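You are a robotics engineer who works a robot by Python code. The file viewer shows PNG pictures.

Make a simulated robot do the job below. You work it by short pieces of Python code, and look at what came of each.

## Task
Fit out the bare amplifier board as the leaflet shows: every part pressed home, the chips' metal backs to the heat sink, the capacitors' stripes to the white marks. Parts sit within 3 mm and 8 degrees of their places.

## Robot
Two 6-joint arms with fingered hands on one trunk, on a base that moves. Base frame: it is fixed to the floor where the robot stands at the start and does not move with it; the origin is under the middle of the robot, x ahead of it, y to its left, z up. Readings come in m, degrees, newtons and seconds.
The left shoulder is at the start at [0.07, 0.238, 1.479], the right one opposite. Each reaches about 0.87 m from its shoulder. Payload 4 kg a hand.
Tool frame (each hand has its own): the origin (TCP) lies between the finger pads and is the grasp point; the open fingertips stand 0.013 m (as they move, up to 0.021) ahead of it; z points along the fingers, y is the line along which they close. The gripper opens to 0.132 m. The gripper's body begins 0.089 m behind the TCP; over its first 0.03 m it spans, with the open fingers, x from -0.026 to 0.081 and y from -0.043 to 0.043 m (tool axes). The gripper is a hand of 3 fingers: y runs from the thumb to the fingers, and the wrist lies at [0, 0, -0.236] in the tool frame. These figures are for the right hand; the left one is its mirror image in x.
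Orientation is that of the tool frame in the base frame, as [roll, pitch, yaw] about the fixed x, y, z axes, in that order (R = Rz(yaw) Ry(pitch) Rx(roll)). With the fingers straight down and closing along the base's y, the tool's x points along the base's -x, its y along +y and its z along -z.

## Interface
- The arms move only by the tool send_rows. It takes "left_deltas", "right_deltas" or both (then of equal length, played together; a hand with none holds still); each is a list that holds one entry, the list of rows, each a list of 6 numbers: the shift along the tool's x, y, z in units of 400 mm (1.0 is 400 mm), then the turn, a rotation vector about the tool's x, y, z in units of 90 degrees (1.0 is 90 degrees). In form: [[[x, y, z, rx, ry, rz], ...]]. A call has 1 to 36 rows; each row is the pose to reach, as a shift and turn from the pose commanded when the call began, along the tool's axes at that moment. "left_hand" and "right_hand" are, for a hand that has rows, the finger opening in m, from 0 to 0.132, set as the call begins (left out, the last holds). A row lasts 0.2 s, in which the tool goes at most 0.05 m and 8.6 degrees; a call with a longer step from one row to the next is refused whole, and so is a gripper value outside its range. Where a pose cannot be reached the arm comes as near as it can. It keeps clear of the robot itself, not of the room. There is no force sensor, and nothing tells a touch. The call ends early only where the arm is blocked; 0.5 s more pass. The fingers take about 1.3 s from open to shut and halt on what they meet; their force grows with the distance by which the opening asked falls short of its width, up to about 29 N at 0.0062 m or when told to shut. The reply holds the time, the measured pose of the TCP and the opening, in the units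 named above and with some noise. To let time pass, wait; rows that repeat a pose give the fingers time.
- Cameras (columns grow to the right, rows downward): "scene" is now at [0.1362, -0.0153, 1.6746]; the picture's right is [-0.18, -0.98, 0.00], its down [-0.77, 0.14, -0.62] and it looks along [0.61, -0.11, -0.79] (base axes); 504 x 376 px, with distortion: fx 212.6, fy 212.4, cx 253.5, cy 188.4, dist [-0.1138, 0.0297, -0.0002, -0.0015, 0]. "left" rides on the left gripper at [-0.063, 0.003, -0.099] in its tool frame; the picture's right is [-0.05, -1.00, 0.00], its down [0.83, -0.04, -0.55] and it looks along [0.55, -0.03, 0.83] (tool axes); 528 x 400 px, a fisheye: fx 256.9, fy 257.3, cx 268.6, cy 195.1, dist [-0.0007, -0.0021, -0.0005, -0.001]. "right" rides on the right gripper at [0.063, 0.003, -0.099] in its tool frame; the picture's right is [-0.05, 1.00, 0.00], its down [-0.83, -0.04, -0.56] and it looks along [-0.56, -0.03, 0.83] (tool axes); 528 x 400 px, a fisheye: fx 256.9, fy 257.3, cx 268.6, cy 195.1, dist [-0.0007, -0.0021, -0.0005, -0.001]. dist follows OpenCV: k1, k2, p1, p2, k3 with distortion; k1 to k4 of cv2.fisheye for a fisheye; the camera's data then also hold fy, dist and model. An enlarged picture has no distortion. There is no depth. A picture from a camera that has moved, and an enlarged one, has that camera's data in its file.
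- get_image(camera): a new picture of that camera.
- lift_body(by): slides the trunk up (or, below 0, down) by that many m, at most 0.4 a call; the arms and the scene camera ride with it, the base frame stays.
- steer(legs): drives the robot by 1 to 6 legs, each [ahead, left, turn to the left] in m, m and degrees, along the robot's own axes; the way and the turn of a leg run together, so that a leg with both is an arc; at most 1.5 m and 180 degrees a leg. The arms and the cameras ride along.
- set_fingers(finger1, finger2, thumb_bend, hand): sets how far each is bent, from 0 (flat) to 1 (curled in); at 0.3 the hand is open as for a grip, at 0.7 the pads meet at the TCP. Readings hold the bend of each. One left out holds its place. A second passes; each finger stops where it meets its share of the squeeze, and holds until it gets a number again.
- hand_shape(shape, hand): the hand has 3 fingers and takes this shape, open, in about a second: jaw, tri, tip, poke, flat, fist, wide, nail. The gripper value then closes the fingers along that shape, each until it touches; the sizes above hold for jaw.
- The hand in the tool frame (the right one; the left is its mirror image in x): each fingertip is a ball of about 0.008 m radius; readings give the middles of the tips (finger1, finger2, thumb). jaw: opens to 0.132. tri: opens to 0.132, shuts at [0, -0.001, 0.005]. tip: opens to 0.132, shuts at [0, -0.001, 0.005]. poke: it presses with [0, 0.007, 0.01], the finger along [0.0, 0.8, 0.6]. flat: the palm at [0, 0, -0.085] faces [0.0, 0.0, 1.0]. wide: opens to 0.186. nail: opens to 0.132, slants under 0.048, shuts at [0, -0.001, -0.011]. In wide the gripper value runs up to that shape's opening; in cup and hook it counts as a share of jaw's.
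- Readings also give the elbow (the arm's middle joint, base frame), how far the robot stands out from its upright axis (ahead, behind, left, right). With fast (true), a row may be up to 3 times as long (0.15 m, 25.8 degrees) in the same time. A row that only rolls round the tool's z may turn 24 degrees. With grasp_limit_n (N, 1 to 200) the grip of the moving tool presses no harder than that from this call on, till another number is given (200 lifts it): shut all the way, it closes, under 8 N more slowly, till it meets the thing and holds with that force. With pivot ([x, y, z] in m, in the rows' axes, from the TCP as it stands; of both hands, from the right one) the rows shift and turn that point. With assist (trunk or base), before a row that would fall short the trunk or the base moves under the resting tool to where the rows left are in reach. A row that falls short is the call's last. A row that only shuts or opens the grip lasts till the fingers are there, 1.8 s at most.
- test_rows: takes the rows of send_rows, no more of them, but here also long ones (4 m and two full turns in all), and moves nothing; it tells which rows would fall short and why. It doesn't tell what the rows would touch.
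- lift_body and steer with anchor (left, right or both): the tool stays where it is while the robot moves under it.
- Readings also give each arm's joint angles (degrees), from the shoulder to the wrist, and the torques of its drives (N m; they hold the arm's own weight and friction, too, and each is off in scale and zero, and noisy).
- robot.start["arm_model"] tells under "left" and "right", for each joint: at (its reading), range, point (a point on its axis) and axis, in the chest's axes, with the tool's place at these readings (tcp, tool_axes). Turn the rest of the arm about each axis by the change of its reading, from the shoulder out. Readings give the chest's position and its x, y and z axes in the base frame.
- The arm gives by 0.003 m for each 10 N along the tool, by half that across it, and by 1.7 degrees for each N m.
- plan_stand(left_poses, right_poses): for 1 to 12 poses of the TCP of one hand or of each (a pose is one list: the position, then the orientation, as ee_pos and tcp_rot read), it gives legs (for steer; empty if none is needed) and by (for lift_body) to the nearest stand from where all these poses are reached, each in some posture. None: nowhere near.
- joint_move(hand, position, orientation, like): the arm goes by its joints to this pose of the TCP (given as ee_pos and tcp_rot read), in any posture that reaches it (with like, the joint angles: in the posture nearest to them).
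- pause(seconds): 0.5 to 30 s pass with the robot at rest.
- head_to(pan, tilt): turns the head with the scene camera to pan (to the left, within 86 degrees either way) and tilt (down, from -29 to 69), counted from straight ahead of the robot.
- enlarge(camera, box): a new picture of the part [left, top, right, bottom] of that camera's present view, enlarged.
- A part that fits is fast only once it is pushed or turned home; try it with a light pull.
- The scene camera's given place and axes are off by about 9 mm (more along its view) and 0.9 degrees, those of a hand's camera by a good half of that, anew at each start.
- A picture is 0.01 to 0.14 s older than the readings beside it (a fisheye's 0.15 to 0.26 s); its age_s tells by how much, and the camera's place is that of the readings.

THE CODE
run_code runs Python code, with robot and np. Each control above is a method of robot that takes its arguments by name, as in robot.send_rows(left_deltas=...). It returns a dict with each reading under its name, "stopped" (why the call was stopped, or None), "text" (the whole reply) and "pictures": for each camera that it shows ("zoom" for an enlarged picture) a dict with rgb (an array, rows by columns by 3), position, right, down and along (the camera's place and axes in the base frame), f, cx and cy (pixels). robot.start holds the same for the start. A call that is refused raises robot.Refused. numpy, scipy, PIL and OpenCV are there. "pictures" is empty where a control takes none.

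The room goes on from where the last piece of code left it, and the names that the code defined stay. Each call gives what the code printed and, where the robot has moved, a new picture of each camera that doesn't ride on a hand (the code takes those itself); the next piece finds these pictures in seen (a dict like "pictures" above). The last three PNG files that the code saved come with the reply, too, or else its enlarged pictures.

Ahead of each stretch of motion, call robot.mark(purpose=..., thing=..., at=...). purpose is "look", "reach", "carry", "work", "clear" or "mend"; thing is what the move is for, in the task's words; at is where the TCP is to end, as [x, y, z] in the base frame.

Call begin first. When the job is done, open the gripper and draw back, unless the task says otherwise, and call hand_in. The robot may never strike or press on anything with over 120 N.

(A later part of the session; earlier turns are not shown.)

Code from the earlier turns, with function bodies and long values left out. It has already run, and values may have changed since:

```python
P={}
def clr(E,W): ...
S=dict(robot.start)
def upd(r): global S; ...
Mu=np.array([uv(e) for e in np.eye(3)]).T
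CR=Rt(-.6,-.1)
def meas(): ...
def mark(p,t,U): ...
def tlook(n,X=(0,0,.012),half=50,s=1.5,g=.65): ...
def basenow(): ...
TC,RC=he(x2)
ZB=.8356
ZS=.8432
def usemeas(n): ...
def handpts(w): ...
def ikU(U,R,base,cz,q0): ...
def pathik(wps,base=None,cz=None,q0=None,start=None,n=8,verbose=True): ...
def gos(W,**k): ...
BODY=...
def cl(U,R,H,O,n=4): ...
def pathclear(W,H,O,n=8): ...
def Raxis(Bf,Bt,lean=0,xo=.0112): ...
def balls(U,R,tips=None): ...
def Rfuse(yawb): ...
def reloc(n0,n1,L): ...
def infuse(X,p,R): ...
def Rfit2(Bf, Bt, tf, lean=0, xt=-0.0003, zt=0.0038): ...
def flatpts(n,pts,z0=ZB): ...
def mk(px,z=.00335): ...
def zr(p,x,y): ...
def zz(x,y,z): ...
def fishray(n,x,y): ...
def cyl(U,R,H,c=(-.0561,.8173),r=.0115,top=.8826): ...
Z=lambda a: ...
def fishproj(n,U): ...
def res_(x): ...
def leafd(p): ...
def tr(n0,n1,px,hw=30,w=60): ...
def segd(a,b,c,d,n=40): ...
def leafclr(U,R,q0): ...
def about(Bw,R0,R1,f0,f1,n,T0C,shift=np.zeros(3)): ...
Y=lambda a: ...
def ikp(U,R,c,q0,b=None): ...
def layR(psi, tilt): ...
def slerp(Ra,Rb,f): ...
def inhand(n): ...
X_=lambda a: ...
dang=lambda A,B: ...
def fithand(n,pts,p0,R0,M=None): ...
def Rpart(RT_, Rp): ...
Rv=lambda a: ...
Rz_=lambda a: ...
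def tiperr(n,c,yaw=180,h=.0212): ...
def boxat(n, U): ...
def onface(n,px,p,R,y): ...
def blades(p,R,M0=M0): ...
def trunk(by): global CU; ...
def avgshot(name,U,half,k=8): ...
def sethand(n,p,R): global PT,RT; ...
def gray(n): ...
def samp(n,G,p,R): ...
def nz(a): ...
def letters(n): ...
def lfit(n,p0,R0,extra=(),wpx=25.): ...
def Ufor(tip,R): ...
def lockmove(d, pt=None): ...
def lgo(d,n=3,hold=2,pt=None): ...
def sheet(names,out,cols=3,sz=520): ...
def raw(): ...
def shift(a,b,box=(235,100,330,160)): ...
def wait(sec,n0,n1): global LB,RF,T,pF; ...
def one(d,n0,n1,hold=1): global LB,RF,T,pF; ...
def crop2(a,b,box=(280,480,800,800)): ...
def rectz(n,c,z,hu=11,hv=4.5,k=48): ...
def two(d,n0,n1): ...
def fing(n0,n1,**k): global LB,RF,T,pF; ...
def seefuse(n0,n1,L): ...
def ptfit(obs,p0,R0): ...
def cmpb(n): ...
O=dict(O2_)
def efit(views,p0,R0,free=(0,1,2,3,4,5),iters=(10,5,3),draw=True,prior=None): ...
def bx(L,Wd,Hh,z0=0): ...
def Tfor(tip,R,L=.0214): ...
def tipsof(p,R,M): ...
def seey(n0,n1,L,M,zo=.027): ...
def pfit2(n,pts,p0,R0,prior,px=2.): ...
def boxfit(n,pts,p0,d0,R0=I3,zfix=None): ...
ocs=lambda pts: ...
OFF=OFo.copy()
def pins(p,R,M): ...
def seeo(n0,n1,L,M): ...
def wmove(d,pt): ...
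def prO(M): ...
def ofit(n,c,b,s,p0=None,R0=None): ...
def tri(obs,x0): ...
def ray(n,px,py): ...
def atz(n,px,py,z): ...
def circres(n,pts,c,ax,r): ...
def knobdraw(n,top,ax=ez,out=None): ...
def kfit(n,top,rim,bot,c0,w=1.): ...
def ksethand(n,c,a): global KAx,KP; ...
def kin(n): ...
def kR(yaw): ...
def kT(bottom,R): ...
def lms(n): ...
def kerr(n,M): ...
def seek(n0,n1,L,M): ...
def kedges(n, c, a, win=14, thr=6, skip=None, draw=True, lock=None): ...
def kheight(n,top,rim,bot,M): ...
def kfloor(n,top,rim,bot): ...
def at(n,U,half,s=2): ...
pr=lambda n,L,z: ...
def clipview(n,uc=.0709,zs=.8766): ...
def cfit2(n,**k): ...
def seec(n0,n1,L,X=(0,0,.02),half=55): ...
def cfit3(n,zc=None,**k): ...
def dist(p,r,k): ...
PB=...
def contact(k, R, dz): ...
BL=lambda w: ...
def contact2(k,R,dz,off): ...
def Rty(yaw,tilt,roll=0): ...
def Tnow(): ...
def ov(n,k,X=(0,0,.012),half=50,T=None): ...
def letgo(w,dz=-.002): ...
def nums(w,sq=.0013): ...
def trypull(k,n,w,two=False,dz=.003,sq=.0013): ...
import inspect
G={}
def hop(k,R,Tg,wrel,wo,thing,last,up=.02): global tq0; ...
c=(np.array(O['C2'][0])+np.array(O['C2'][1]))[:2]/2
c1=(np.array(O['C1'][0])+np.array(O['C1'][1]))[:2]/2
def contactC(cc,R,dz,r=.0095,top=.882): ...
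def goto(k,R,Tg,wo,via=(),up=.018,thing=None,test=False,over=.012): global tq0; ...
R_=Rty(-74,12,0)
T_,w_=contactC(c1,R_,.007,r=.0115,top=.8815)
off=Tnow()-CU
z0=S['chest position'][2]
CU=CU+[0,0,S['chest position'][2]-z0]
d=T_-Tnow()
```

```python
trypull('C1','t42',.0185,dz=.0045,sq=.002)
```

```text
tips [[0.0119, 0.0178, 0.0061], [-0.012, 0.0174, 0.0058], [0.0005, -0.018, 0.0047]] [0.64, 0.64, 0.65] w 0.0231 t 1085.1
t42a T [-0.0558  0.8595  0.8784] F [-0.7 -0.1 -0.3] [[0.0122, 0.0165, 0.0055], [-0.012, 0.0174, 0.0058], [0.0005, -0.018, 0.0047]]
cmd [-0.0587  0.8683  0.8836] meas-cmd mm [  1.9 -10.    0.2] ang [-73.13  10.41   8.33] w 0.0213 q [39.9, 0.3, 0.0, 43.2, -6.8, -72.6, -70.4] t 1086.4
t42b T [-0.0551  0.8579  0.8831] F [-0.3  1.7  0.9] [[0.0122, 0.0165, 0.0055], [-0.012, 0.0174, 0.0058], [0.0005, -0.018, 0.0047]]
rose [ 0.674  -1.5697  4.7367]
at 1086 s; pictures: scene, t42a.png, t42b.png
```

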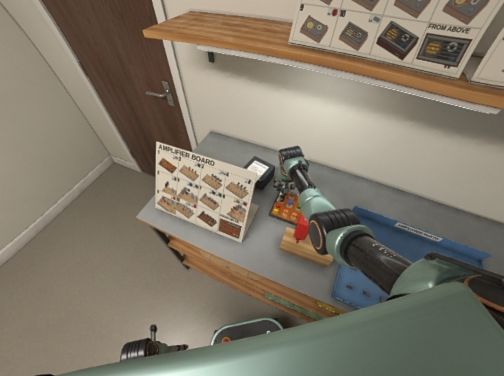

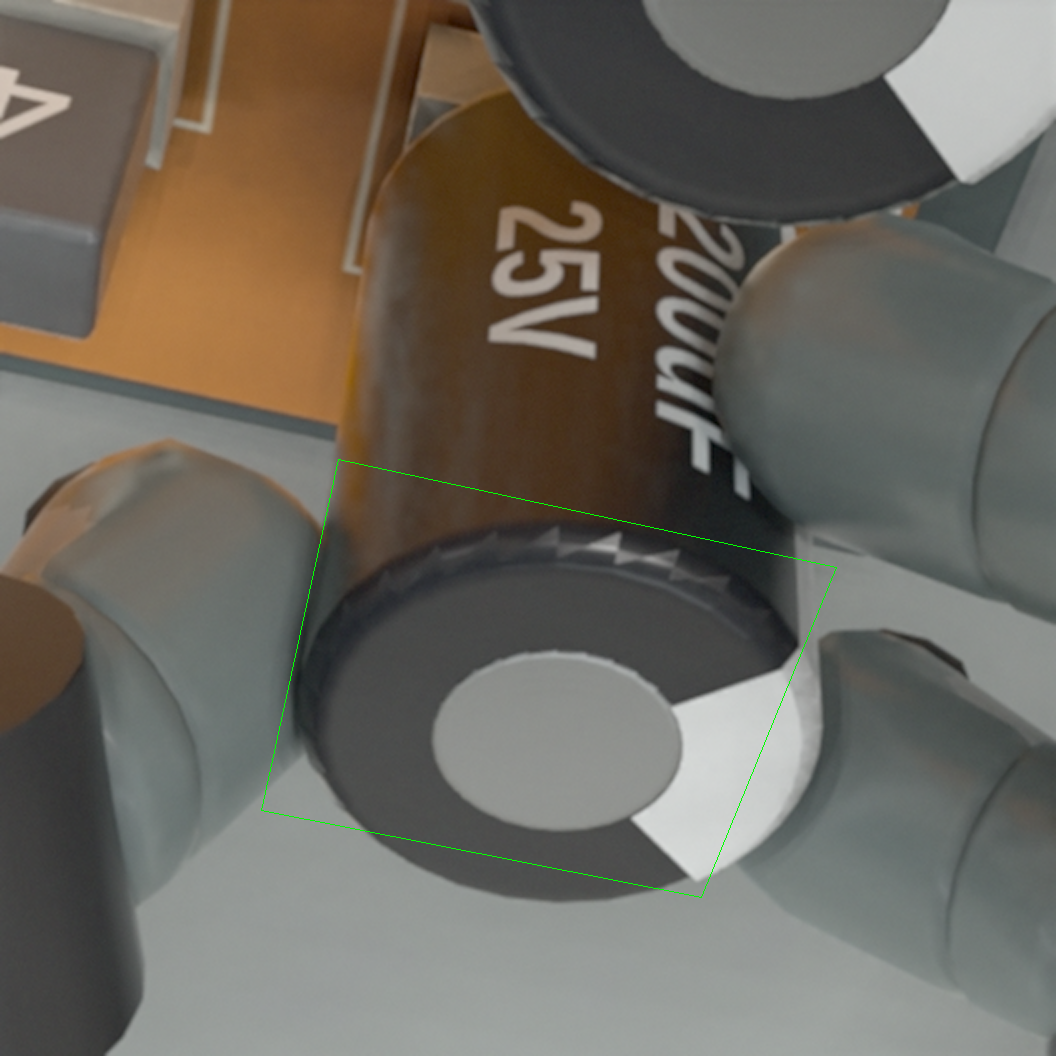

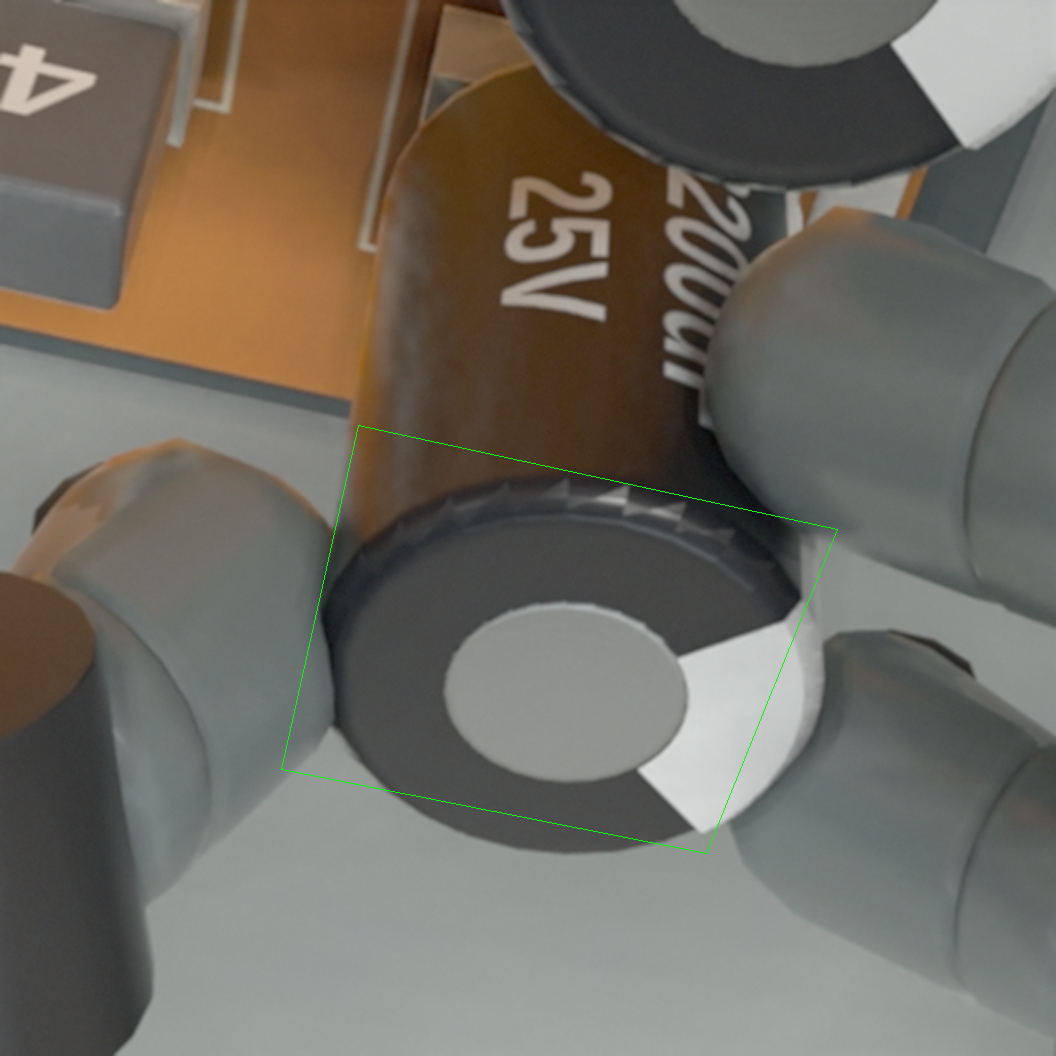

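```python
q=np.array(S['right_joint angles'],float);q[6]=-140;b=basenow();cz_=S['chest position'][2]
for a in[(0,0,0),(0,3,0),(0,5,0),(-8,3,0),(0,3,-4),(0,3,4),(0,5,4)]:
    R_=Rty(*a);T_,w_=contact('BR',R_,.004);q_,e,E,W=ikU(T_,R_,b,cz_,q)
    print('BR',a,T_.round(4),round(w_,4),q_.round(0),round(e,1),round(clr(E,W),3),cl(T_,R_,np.vstack([handpts(w_+.008),BODY]),{x:y for x,y in O.items() if x!='BR'},4))
```

```text
BR (0, 0, 0) [-0.02    0.8552  0.8625] 0.0053 [  55.    5.    0.   11.    3.  -66. -151.] 2.4 0.108 C20:4.1#50 C21:4.9#50 sink:5.6#21 RL:6.4#25
BR (0, 3, 0) [-0.02    0.855   0.8619] 0.0054 [  47.    5.    0.   26.    2.  -71. -149.] 0.0 0.081 C20:3.8#51 RL:4.6#26 C21:4.9#50 sink:5.6#21
BR (0, 5, 0) [-0.02    0.8548  0.8615] 0.0055 [  44.    4.    0.   33.    1.  -72. -148.] 0.0 0.07 RL:3.2#26 C20:3.5#51 C21:4.6#51 sink:5.6#21
BR (-8, 3, 0) [-0.02    0.8543  0.8619] 0.007 [  47.    5.    0.   27.    2.  -71. -141.] 0.0 0.08 C20:-0.8#51 C21:0.2#51 C22:2.2#51 RL:2.5#25
BR (0, 3, -4) [-0.02    0.8549  0.8619] 0.0055 [  55.    3.    0.   11.   -3.  -66. -147.] 1.2 0.096 C20:2.1#51 C21:3.2#51 RL:5.2#25 C22:5.2#51
BR (0, 3, 4) [-0.02    0.8549  0.8619] 0.0055 [  43.    6.    0.   33.    7.  -72. -151.] 0.0 0.069 RL:3.9#26 C20:5.1#50 sink:6.0#21 C21:6.0#48
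BR (0, 5, 4) [-0.02    0.8548  0.8615] 0.0056 [  40.    6.    0.   38.    6.  -73. -150.] 0.0 0.061 RL:2.5#26 C20:4.9#50 C21:5.9#48 sink:6.0#21
at 1086 s; pictures: none, as the robot has not moved
```

```python
SKIP=['C1%d'%i for i in range(5)]
R_=Rty(0,3,4);T_,w_=contact('BR',R_,.004);G['BR']=(R_,T_,w_)
mark('clear','first big capacitor',Tnow()+[0,0,.02])
gos([(CU+[0,0,.001],CR),(CU+[0,0,.018],CR)],n=1,grip=.026,hold=0)
SKIP=[]
print(goto('BR',R_,T_,w_+.008,via=[(CU+[0,0,.006],CR)],up=.02,over=.026,test=True))
```

```text
cmd [-0.0587  0.8683  0.9016] meas-cmd mm [ 3.5 -9.6  0.7] ang [-73.17  10.55   8.36] w 0.0229 q [38.8, 0.4, 0.0, 48.7, -6.6, -76.9, -70.9] t 1087.2
 at [-0.059  0.868  0.908] q [ 43.   1.   0.  43.  -7. -75. -70.] err 0.0 clr 0.075 elbow [0.117 0.561 1.195]
 at [-0.025  0.865  0.908] q [  43.    7.    0.   42.    7.  -81. -150.] err 0.0 clr 0.084 elbow [0.145 0.581 1.198]
 at [-0.025  0.865  0.882] q [  45.    6.    0.   33.    7.  -74. -151.] err 0.0 clr 0.082 elbow [0.138 0.587 1.208]
 at [-0.025  0.865  0.862] q [  50.    6.    0.   21.    6.  -67. -152.] err 0.0 clr 0.089 elbow [0.129 0.598 1.228]
 min [  41.    1.    0.   21.   -7.  -81. -152.] max [ 50.   7.   0.  46.   7. -67. -70.] maxstep 27.0 err 0.0 clr 0.074
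[(6.0, 'sink:6.0#21'), (6.4, 'C13:6.4#21'), (6.4, 'sink:6.4#21')]
at place RL:3.9#26 C20:5.1#50 sink:6.0#21
6.0
at 1087 s; pictures: scene
```

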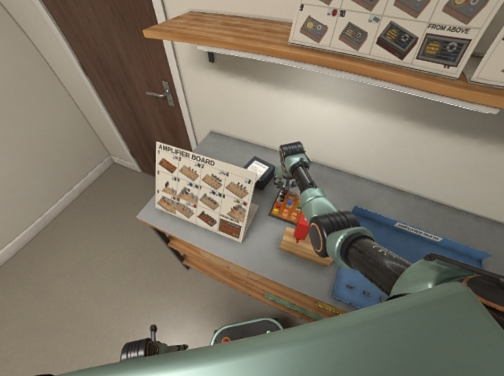

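```python
goto('BR',R_,T_,w_+.008,via=[(CU+[0,0,.006],CR)],up=.02,over=.026,thing='bridge');ov('t43','BR')
```

```text
[(6.0, 'sink:6.0#21'), (6.4, 'C13:6.4#21'), (6.4, 'sink:6.4#21')]
at place RL:3.9#26 C20:5.1#50 sink:6.0#21
cmd [-0.0252  0.865   0.8819] meas-cmd mm [ 2.6 -9.3 -1.5] ang [0.37 3.43 4.36] w 0.0125 q [40.5, 6.4, 0.0, 42.1, 7.0, -77.6, -150.6] t 1092.3
d [ 0.0009 -0.0004 -0.0178]
cmd [-0.0243  0.8646  0.864 ] meas-cmd mm [ 2.7 -9.3 -1. ] ang [0.34 3.36 4.3 ] w 0.0125 q [41.9, 6.2, 0.0, 36.4, 6.8, -73.3, -151.0] t 1093.4
off [0.0001 0.     0.0004]
t43 T [-0.0199  0.855   0.8623] F [0. 0. 0.] [[0.012, 0.0152, 0.0055], [-0.0114, 0.0153, 0.0053], [0.0003, -0.016, 0.0042]]
at 1093 s; pictures: scene, t43.png
```

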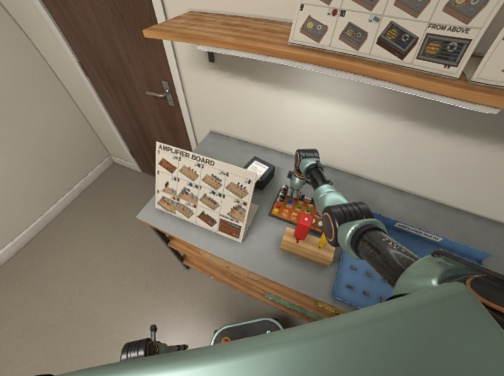

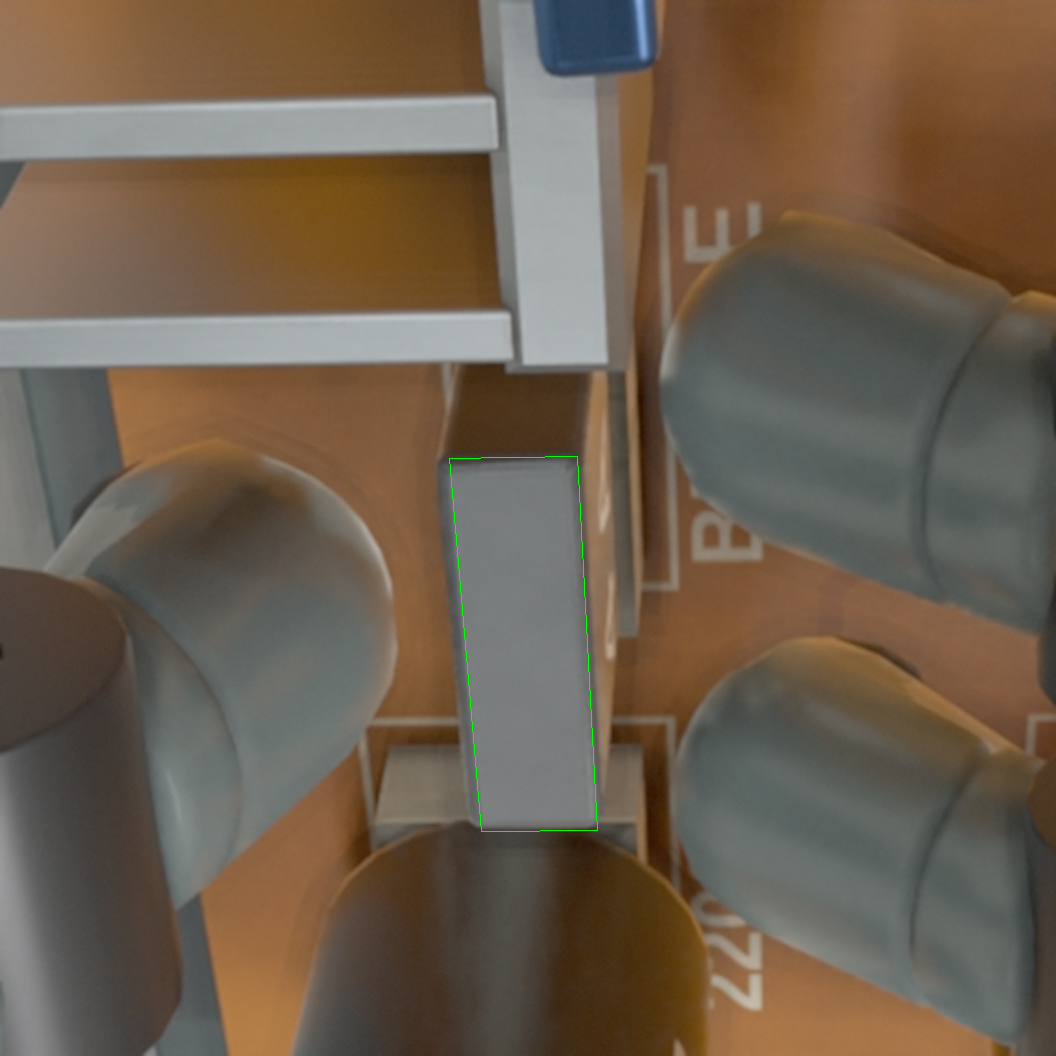

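```python
trypull('BR','t44',w_+.0004,dz=.004,sq=.002)
```

```text
tips [[0.012, 0.011, 0.0062], [-0.0119, 0.0112, 0.005], [-0.0001, -0.0108, 0.005]] [0.68, 0.68, 0.69] w 0.0097 t 1094.7
t44a T [-0.0198  0.8547  0.8623] F [ 0.1  1.  -0.7] [[0.0127, 0.0106, 0.0045], [-0.0117, 0.01, 0.0058], [0.0001, -0.0112, 0.004]]
cmd [-0.0243  0.8646  0.868 ] meas-cmd mm [ 2.4 -8.9 -1. ] ang [0.35 3.38 4.33] w 0.0096 q [41.8, 6.2, 0.0, 37.1, 6.9, -74.0, -150.9] t 1096.0
t44b T [-0.0202  0.8554  0.8664] F [-0.2  2.   1.3] [[0.012, 0.0099, 0.0054], [-0.0117, 0.01, 0.0058], [0.0001, -0.0112, 0.004]]
rose [-0.4078  0.6476  4.0935]
at 1096 s; pictures: scene, t44a.png, t44b.png
```

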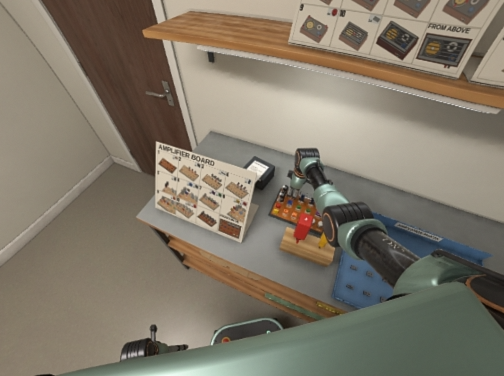

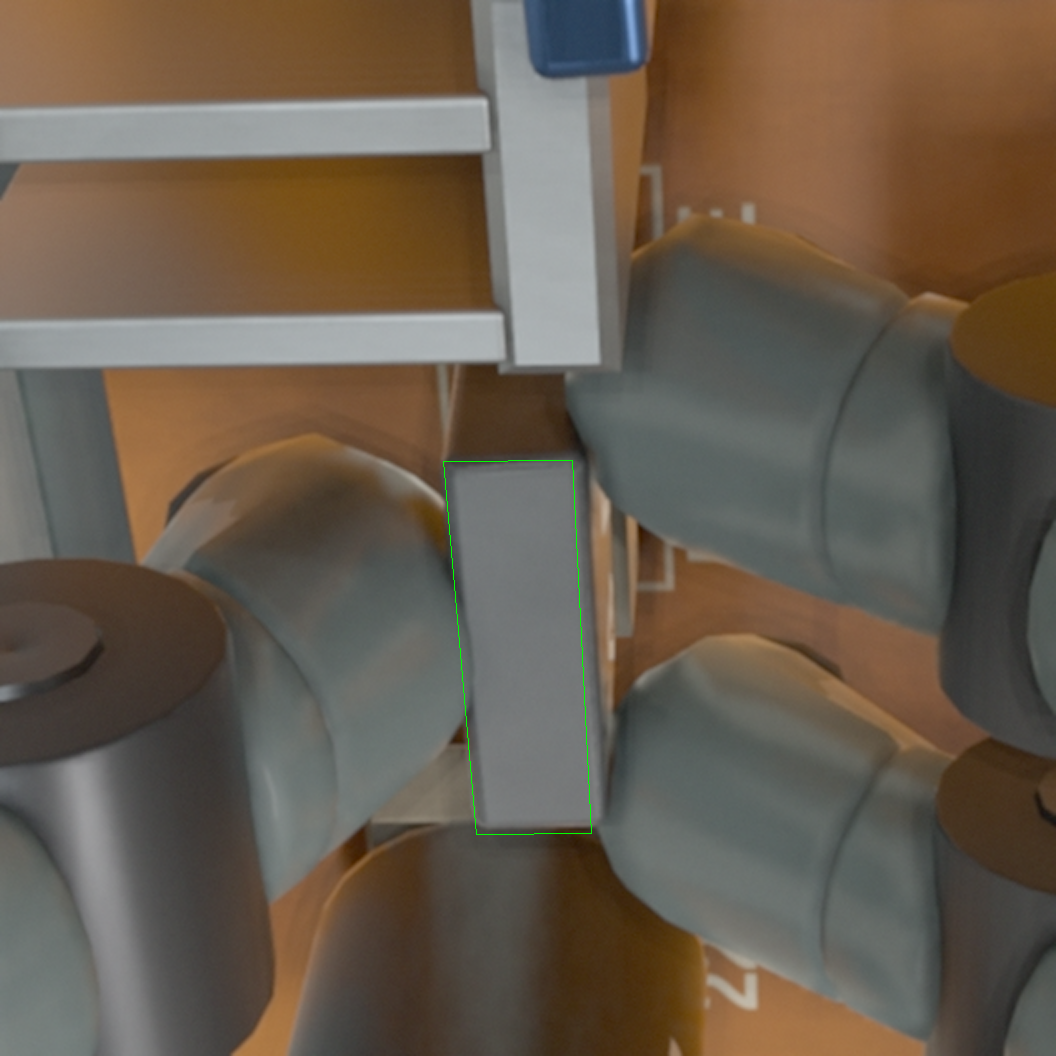

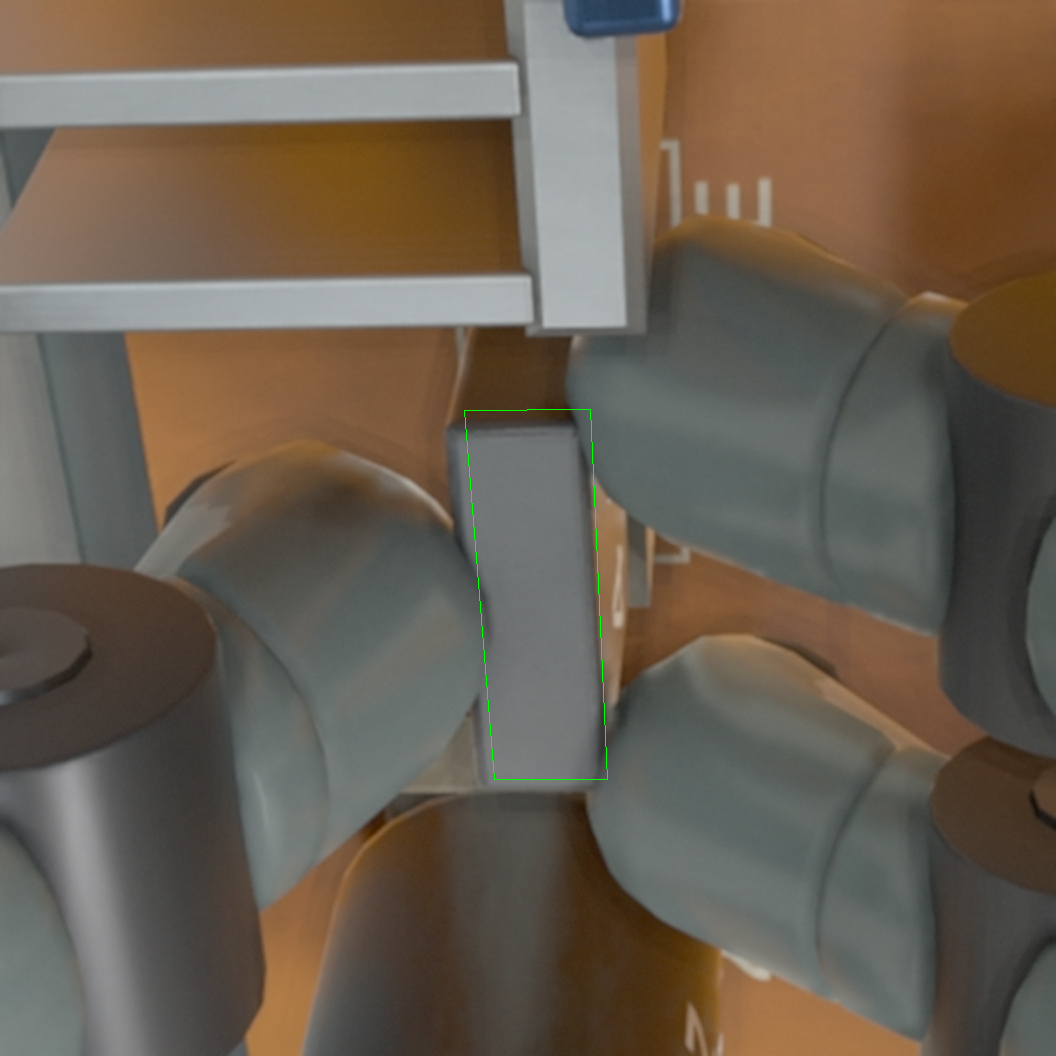

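```python
off=Tnow()-CU
Rv=Rty(-80,10,0);Uv=np.array([.075,.835,.925])
W=[(CU+[0,0,.001],CR),(CU+[0,0,.042],CR),(Uv-off,Rv)]
pathik(W,n=6)
sv=OFF.copy();OFF[:]=off;print(pathclear([(np.array(a)+off,b) for a,b in W],np.vstack([handpts(.014),BODY]),{a:b for a,b in O.items() if a!='BR'}));OFF[:]=sv
```

```text
at [-0.024  0.865  0.869] q [  47.    6.    0.   27.    7.  -70. -151.] err 0.0 clr 0.084 elbow [0.134 0.592 1.217]
 at [-0.024  0.865  0.91 ] q [  43.    7.    0.   43.    7.  -81. -150.] err 0.0 clr 0.084 elbow [0.146 0.58  1.197]
 at [0.071 0.844 0.927] q [ 23.  14.   0.  76.   8. -91. -69.] err 0.0 clr 0.079 elbow [0.23  0.53  1.136]
 min [  23.    6.    0.   27.    7.  -91. -152.] max [ 47.  14.   0.  76.   8. -70. -69.] maxstep 14.0 err 0.0 clr 0.07
[(5.2, 'C20:5.2#50'), (5.3, 'C20:5.3#48'), (5.3, 'C20:5.3#48')]
at 1096 s; pictures: none, as the robot has not moved
```

```python
mark('clear','bridge',Uv)
gos([(CU+[0,0,.001],CR)],n=1,grip=.014,hold=1)
gos([(CU+[0,0,.042],CR),(Uv-off,Rv)],step=.022,blend=.01,hold=2)
def lookU(n,U,half):
    X=(Mu@meas()[1]).T@(np.array(U)-Tnow()) if np.shape(meas()[1])==(3,3) else (Mu@CR).T@(np.array(U)-Tnow())
    tlook(n,X=X,half=half,s=2);usemeas(n);P[n]['T']=Tnow()
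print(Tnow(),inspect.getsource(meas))
tlook('t45',X=(Mu@CR).T@(np.array([.071,.845,.855])-Tnow()),half=140,s=2.5);usemeas('t45');P['t45']['T']=Tnow()
```

```text
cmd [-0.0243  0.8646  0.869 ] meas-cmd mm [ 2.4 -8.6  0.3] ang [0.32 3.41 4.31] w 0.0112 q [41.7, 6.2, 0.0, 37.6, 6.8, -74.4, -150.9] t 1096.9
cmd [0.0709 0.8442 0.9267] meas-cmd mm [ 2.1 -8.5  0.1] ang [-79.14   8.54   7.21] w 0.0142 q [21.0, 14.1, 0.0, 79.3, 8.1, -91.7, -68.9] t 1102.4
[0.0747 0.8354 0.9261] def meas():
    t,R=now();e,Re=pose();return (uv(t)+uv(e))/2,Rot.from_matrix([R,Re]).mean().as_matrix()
at 1102 s; pictures: scene, t45.png
```

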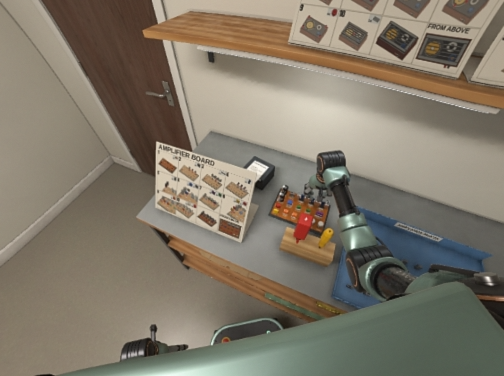

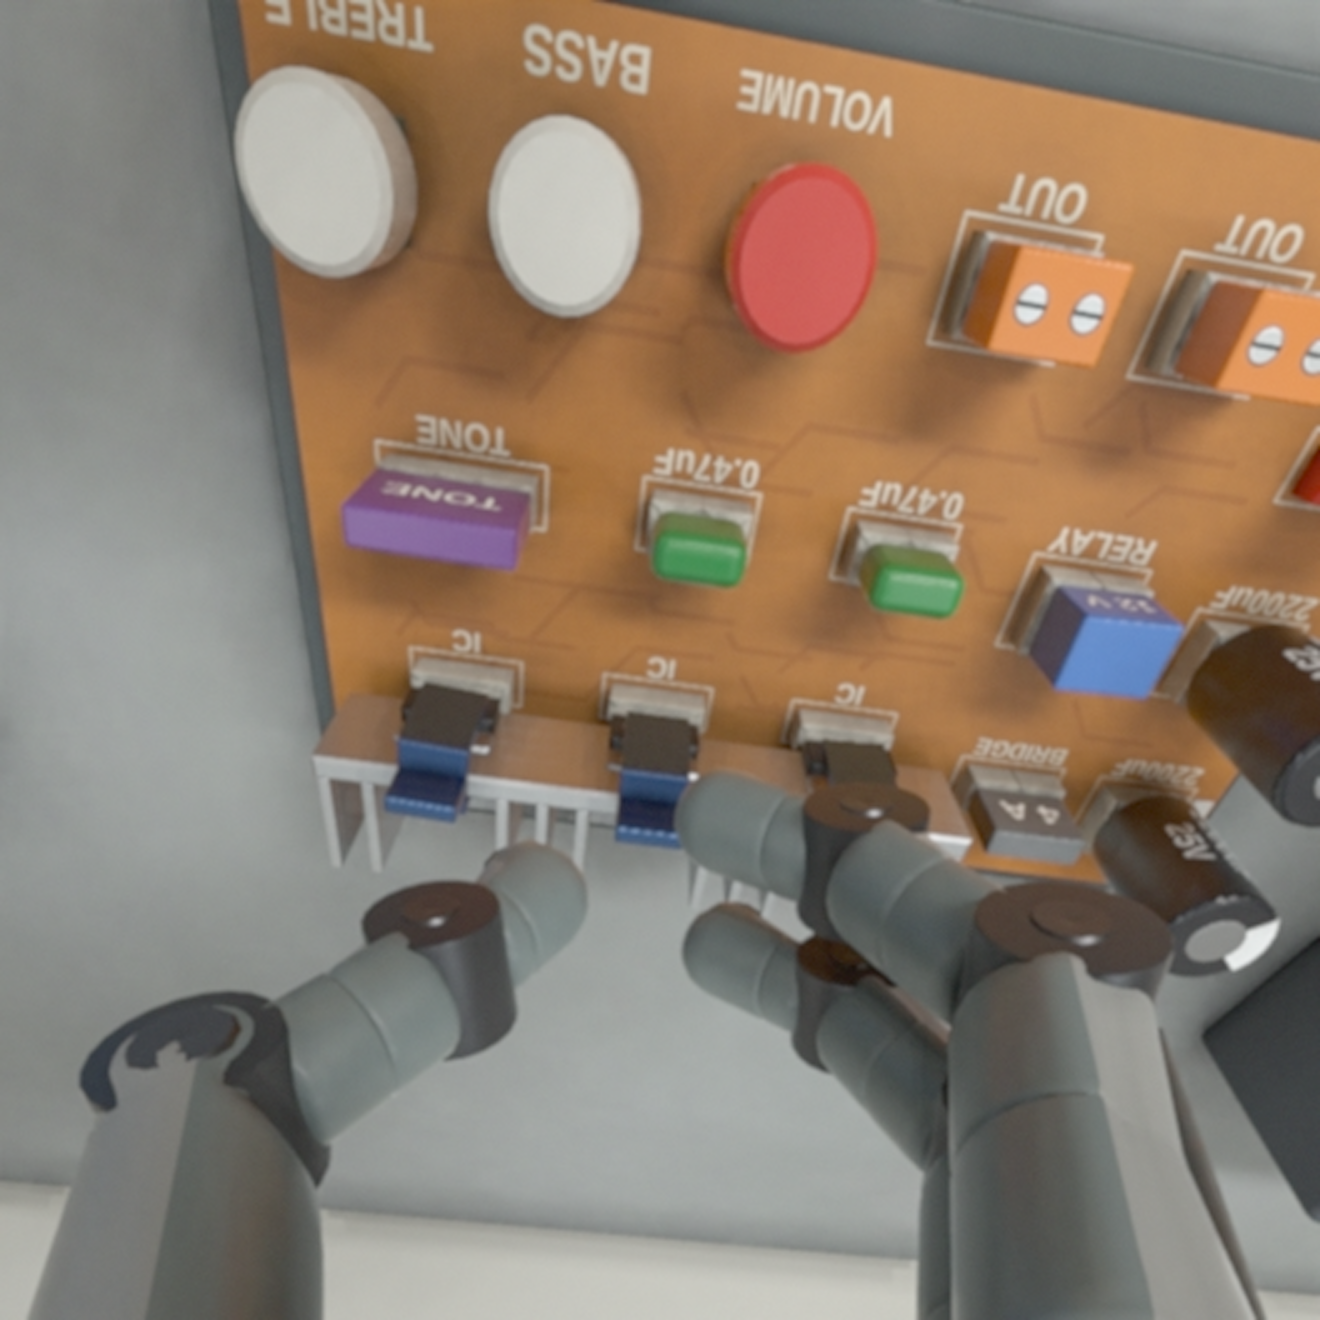

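```python
for n,u_ in(('k3',.116),('k2',.071),('k1',.026)):
    tlook(n,X=(Mu@CR).T@(np.array([u_,.845,.856])-Tnow()),half=27,s=2,g=.5);usemeas(n);P[n]['T']=Tnow()
```

```text
at 1102 s; pictures: k3.png, k2.png, k1.png
```

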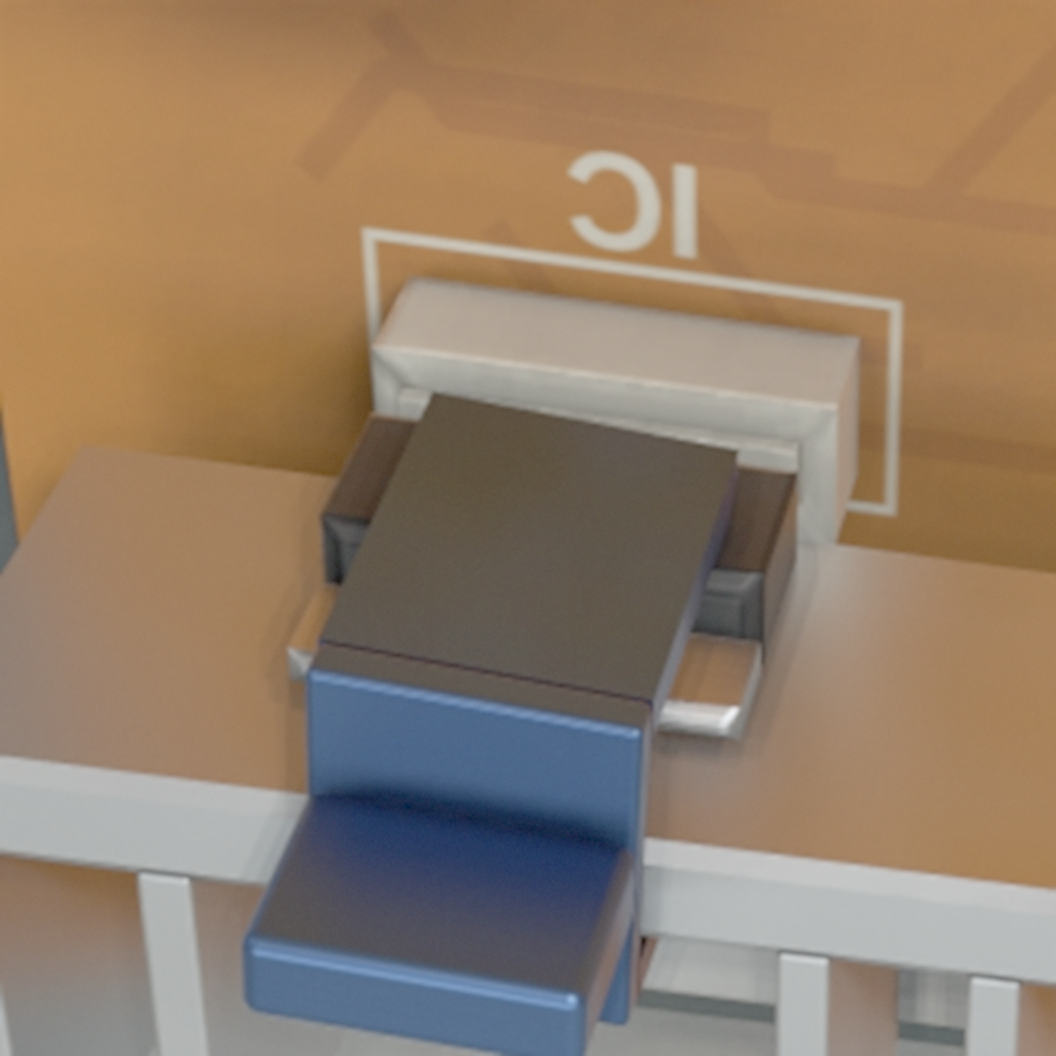

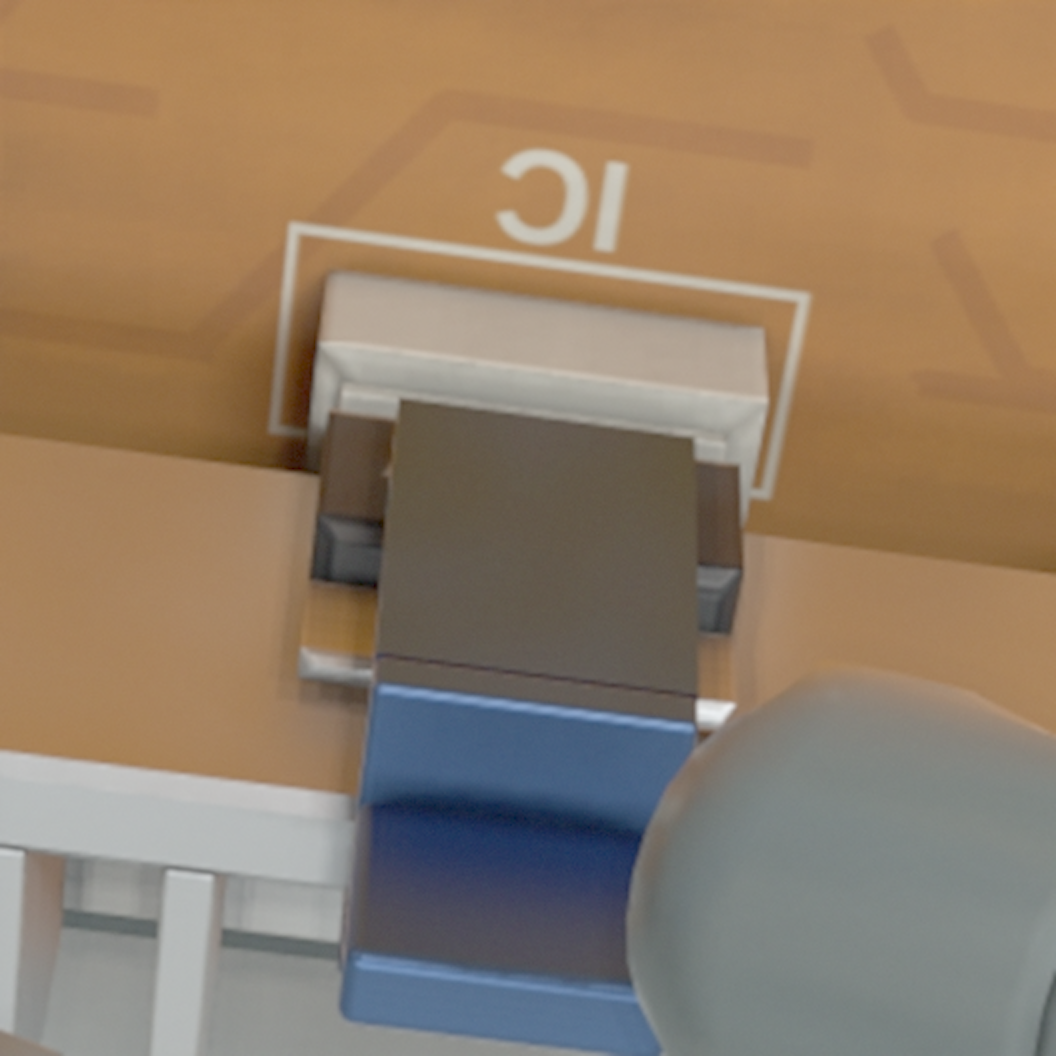

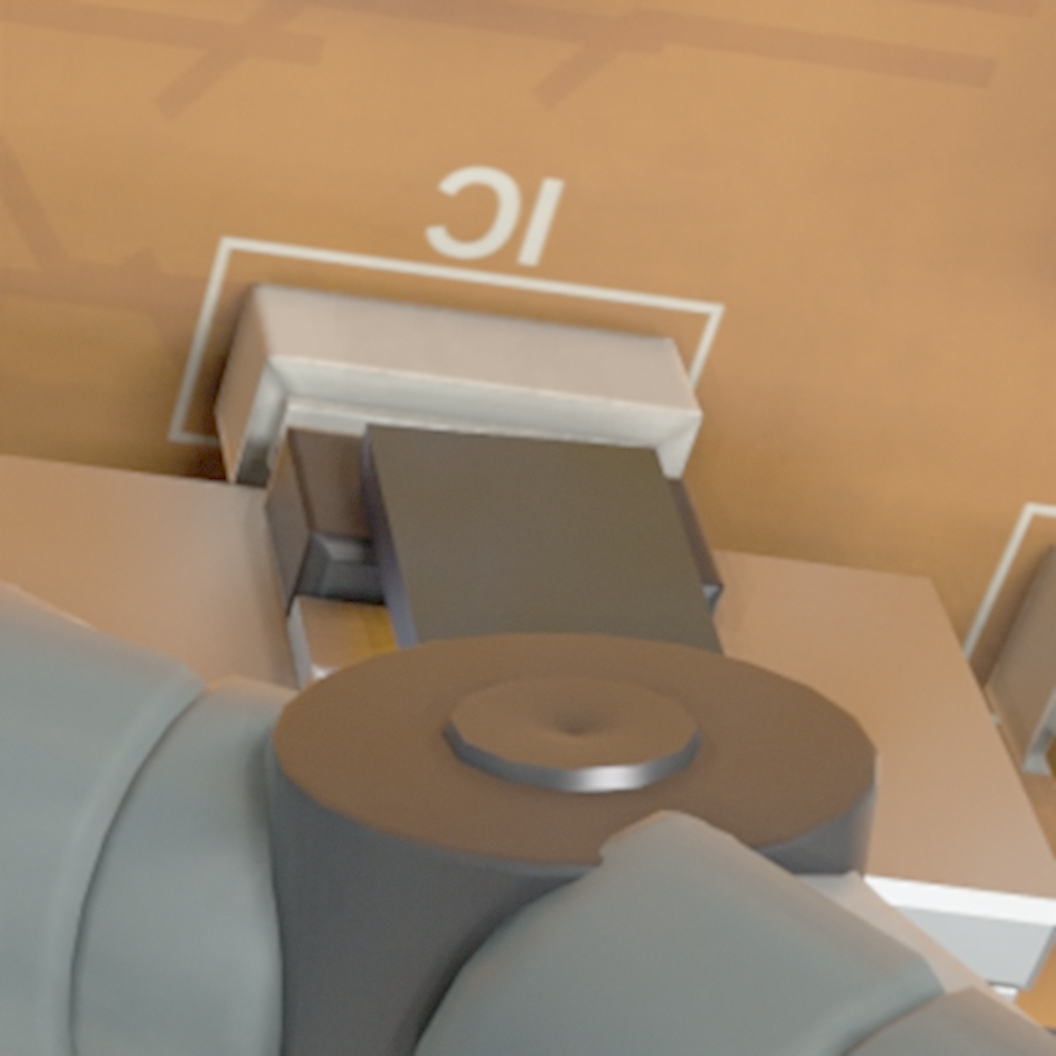

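```python
def ray(n,px):
    p=P[n];R=Mu@p['CR'];s=p['s'];x=((px[0]+.5)/s-.5-p['cx'])/p['f'];y=((px[1]+.5)/s-.5-p['cy'])/p['f']
    return p['T']+R@TC,(R@RC)@np.array([x,y,1.])
def onp(n,px,ax,val):
    o,d=ray(n,px);return o+d*(val-o[ax])/d[ax]
D_={'k3':dict(silk=[(368,233),(897,305)],sock=[(373,346),(837,404)],body=[(322,515),(761,572)],cb=[(432,395),(738,451)],ct=[(310,668),(645,726)],sinkb=(85,448),sinkt=(100,765)),
    'k2':dict(silk=[(294,228),(805,298)],sock=[(318,342),(767,398)],body=[(318,513),(741,567)],cb=[(400,401),(693,437)],ct=[(375,682),(697,724)],sinkb=(100,447),sinkt=(100,763)),
    'k1':dict(silk=[(226,243),(717,310)],sock=[(270,358),(701,412)],body=[(312,532),(722,586)],cb=[(367,425),(656,449)],sinkb=(100,467),sinkt=(950,885))}
for n,d in D_.items():
    s=np.array([onp(n,p,2,ZB) for p in d['silk']]);k=np.array([onp(n,p,2,ZS) for p in d['sock']]);vs=k[:,1].mean();uc=k[:,0].mean()
    b=np.array([onp(n,p,1,vs+.0012) for p in d['body']]);cb=np.array([onp(n,p,2,.8565) for p in d['cb']])
    print(n,'silk',s.mean(0).round(4),'sock',k.mean(0).round(4),'chip top',b[:,2].round(4),'du',round((b[:,0].mean()-uc)*1e3,1))
    print('   clip foot du',round((cb[:,0].mean()-uc)*1e3,1),'dv',round((cb[:,1].mean()-vs)*1e3,1),'yaw',round(np.degrees(np.arctan2(*(cb[0]-cb[1])[1::-1]))-np.degrees(np.arctan2(*(k[0]-k[1])[1::-1])),1))
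    if 'ct' in d:
        ct=np.array([onp(n,p,2,.877) for p in d['ct']]);print('   clip top du',round((ct[:,0].mean()-uc)*1e3,1),'dv',round((ct[:,1].mean()-vs)*1e3,1),'w',round((ct[0,0]-ct[1,0])*1e3,1))
    print('   sink foot',onp(n,d['sinkb'],1,vs+.0085).round(4),'top',onp(n,d['sinkt'],1,vs+.0085).round(4))
```

```text
k3 silk [0.1158 0.8412 0.8356] sock [0.1158 0.8431 0.8432] chip top [0.858  0.8579] du 0.2
   clip foot du -1.6 dv -4.2 yaw -3.6
   clip top du -1.0 dv -1.9 w 13.7
   sink foot [0.1418 0.8516 0.8413] top [0.1334 0.8516 0.8694]
k2 silk [0.0707 0.8411 0.8356] sock [0.0707 0.843  0.8432] chip top [0.8579 0.8576] du 0.2
   clip foot du 0.3 dv -4.3 yaw 0.1
   clip top du 0.1 dv -1.8 w 13.8
   sink foot [0.092  0.8515 0.8409] top [0.0893 0.8515 0.8697]
k1 silk [0.0255 0.8409 0.8356] sock [0.0254 0.8429 0.8432] chip top [0.8579 0.8578] du 0.4
   clip foot du 2.2 dv -4.2 yaw 2.5
   sink foot [0.0427 0.8514 0.8408] top [0.0046 0.8514 0.8695]
at 1102 s; pictures: none, as the robot has not moved
```

```python
for n,px in(('k3',[(250,943),(582,997),(248,1000),(583,1056)]),('k2',[(345,957),(630,990),(341,1015)])):
    print(n,[onp(n,p,2,.888).round(4) for p in px])
print([ (k,np.round(O[k],4).tolist()) for k in('clip1','tab1','clip3','tab3','sink')])
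PB['tab1']=((.0265,.8495),.0138,.003,.888);PB['tab3']=((.115,.8495),.0138,.003,.888)
q=np.array(S['right_joint angles'],float);b=basenow();cz_=S['chest position'][2]
for k in('tab1','tab3'):
  for a in[(-39,0,10),(-39,5,10),(-39,0,5),(-39,-5,5),(-39,3,7)]:
    R_=Rty(*a);T_,w_,d_,B_=contact2(k,R_,.002,0);q_,e,E,W=ikU(T_,R_,b,cz_,q)
    print(k,a,T_.round(4),round(w_,4),B_[:,2].round(4),q_.round(0),round(e,1),round(clr(E,W),3),cl(T_,R_,np.vstack([handpts(.006),BODY]),{x:y for x,y in O.items() if x!=k},3),'|',cl(T_,R_,handpts(w_),{x:y for x,y in O.items() if x!=k},1))
```

```text
k3 [array([0.1219, 0.8472, 0.888 ]), array([0.1086, 0.8477, 0.888 ]), array([0.1222, 0.8499, 0.888 ]), array([0.1087, 0.8506, 0.888 ])]
k2 [array([0.0777, 0.8476, 0.888 ]), array([0.0658, 0.8474, 0.888 ]), array([0.0775, 0.8505, 0.888 ])]
[('clip1', [[0.0189, 0.8418, 0.85], [0.0329, 0.857, 0.877]]), ('tab1', [[0.0189, 0.8475, 0.87], [0.0329, 0.8513, 0.888]]), ('clip3', [[0.1088, 0.8418, 0.85], [0.1228, 0.857, 0.877]]), ('tab3', [[0.1088, 0.8475, 0.87], [0.1228, 0.8513, 0.888]]), ('sink', [[0.002, 0.849, 0.84], [0.14, 0.8775, 0.875]])]
tab1 (-39, 0, 10) [0.0226 0.8535 0.8913] -0.0019 [0.886  0.885  0.8882] [  34.   14.    0.   52.   20.  -83. -115.] 0.0 0.076 clip1:2.2#0 sink:2.7#0 chip1:14.1#21 | clip1:1.1#21
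tab1 (-39, 5, 10) [0.0227 0.8531 0.8907] -0.0017 [0.886  0.8834 0.8879] [  29.   13.    0.   60.   18.  -81. -113.] 0.0 0.069 clip1:0.8#21 sink:2.9#0 chip1:12.3#21 | clip1:-0.5#21
tab1 (-39, 0, 5) [0.0221 0.8535 0.8909] -0.0019 [0.886  0.885  0.8866] [  37.   11.    0.   49.   14.  -84. -114.] 0.0 0.073 clip1:2.2#21 sink:2.9#0 chip1:13.9#21 | clip1:1.1#21
tab1 (-39, -5, 5) [0.0221 0.854  0.8908] -0.0019 [0.8854 0.886  0.8863] [  43.   12.    0.   38.   15.  -84. -117.] 0.0 0.087 clip1:1.6#0 sink:2.0#0 chip1:15.2#21 | clip1:0.8#0
tab1 (-39, 3, 7) [0.0223 0.8533 0.8907] -0.0018 [0.886  0.884  0.8871] [  33.   12.    0.   55.   15.  -83. -113.] 0.0 0.069 clip1:1.3#21 sink:3.0#0 chip1:12.9#21 | clip1:0.1#21
tab3 (-39, 0, 10) [0.1111 0.8535 0.8913] -0.0019 [0.886  0.885  0.8882] [  25.   24.    0.   62.   30.  -85. -117.] 0.0 0.097 clip3:2.2#0 sink:2.7#0 tab2:8.2#43 | clip3:1.1#21
tab3 (-39, 5, 10) [0.1112 0.8531 0.8907] -0.0017 [0.886  0.8834 0.8879] [  20.   24.    0.   69.   29.  -82. -115.] 0.0 0.094 clip3:0.8#21 sink:2.9#0 tab2:7.7#44 | clip3:-0.5#21
tab3 (-39, 0, 5) [0.1106 0.8535 0.8909] -0.0019 [0.886  0.885  0.8866] [  27.   21.    0.   61.   23.  -88. -116.] 0.0 0.091 clip3:2.2#21 sink:2.9#0 tab2:6.6#44 | clip3:1.1#21
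tab3 (-39, -5, 5) [0.1106 0.854  0.8908] -0.0019 [0.8854 0.886  0.8863] [  32.   21.    0.   52.   24.  -89. -119.] 0.0 0.097 clip3:1.6#0 sink:2.0#0 tab2:6.7#44 | clip3:0.8#0
tab3 (-39, 3, 7) [0.1108 0.8533 0.8907] -0.0018 [0.886  0.884  0.8871] [  23.   22.    0.   66.   25.  -85. -115.] 0.0 0.09 clip3:1.3#21 sink:3.0#0 tab2:6.9#44 | clip3:0.1#21
at 1102 s; pictures: none, as the robot has not moved
```

```python
PB['tab1']=((.0268,.849),.0138,.003,.888);PB['tab3']=((.1153,.849),.0138,.003,.888)
SKIP=[]
R_=Rty(-39,0,7);T_,w_,d_,B_=contact2('tab1',R_,.002,0);G['tab1']=(R_,T_,w_)
goto('tab1',R_,T_,.007,up=.014,over=.012,thing='left clip');ov('t46','tab1')
```

```text
[(8.0, 'tab1:8.0#0'), (9.2, 'tab1:9.2#0'), (10.4, 'tab1:10.4#0')]
at place clip1:2.2#0 sink:2.8#0 chip1:14.3#21
cmd [0.0189 0.8619 0.9057] meas-cmd mm [  3.4 -11.1   0.4] ang [-38.26  -2.07   7.12] w 0.0062 q [34.0, 12.7, 0.0, 56.0, 16.7, -86.8, -114.0] t 1105.6
d [-0.0013  0.0026 -0.0143]
cmd [0.0176 0.8645 0.8913] meas-cmd mm [ 2.9 -9.7 -0. ] ang [-38.31  -2.11   7.12] w 0.0062 q [35.4, 12.2, 0.0, 51.0, 16.2, -83.4, -115.0] t 1106.7
off [-0.0005  0.0015 -0.0004]
t46 T [0.0221 0.8545 0.8906] F [0. 0. 0.] [[0.0118, 0.0117, 0.0061], [-0.0115, 0.0112, 0.0048], [-0.0005, -0.0124, 0.0041]]
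at 1107 s; pictures: scene, t46.png
```

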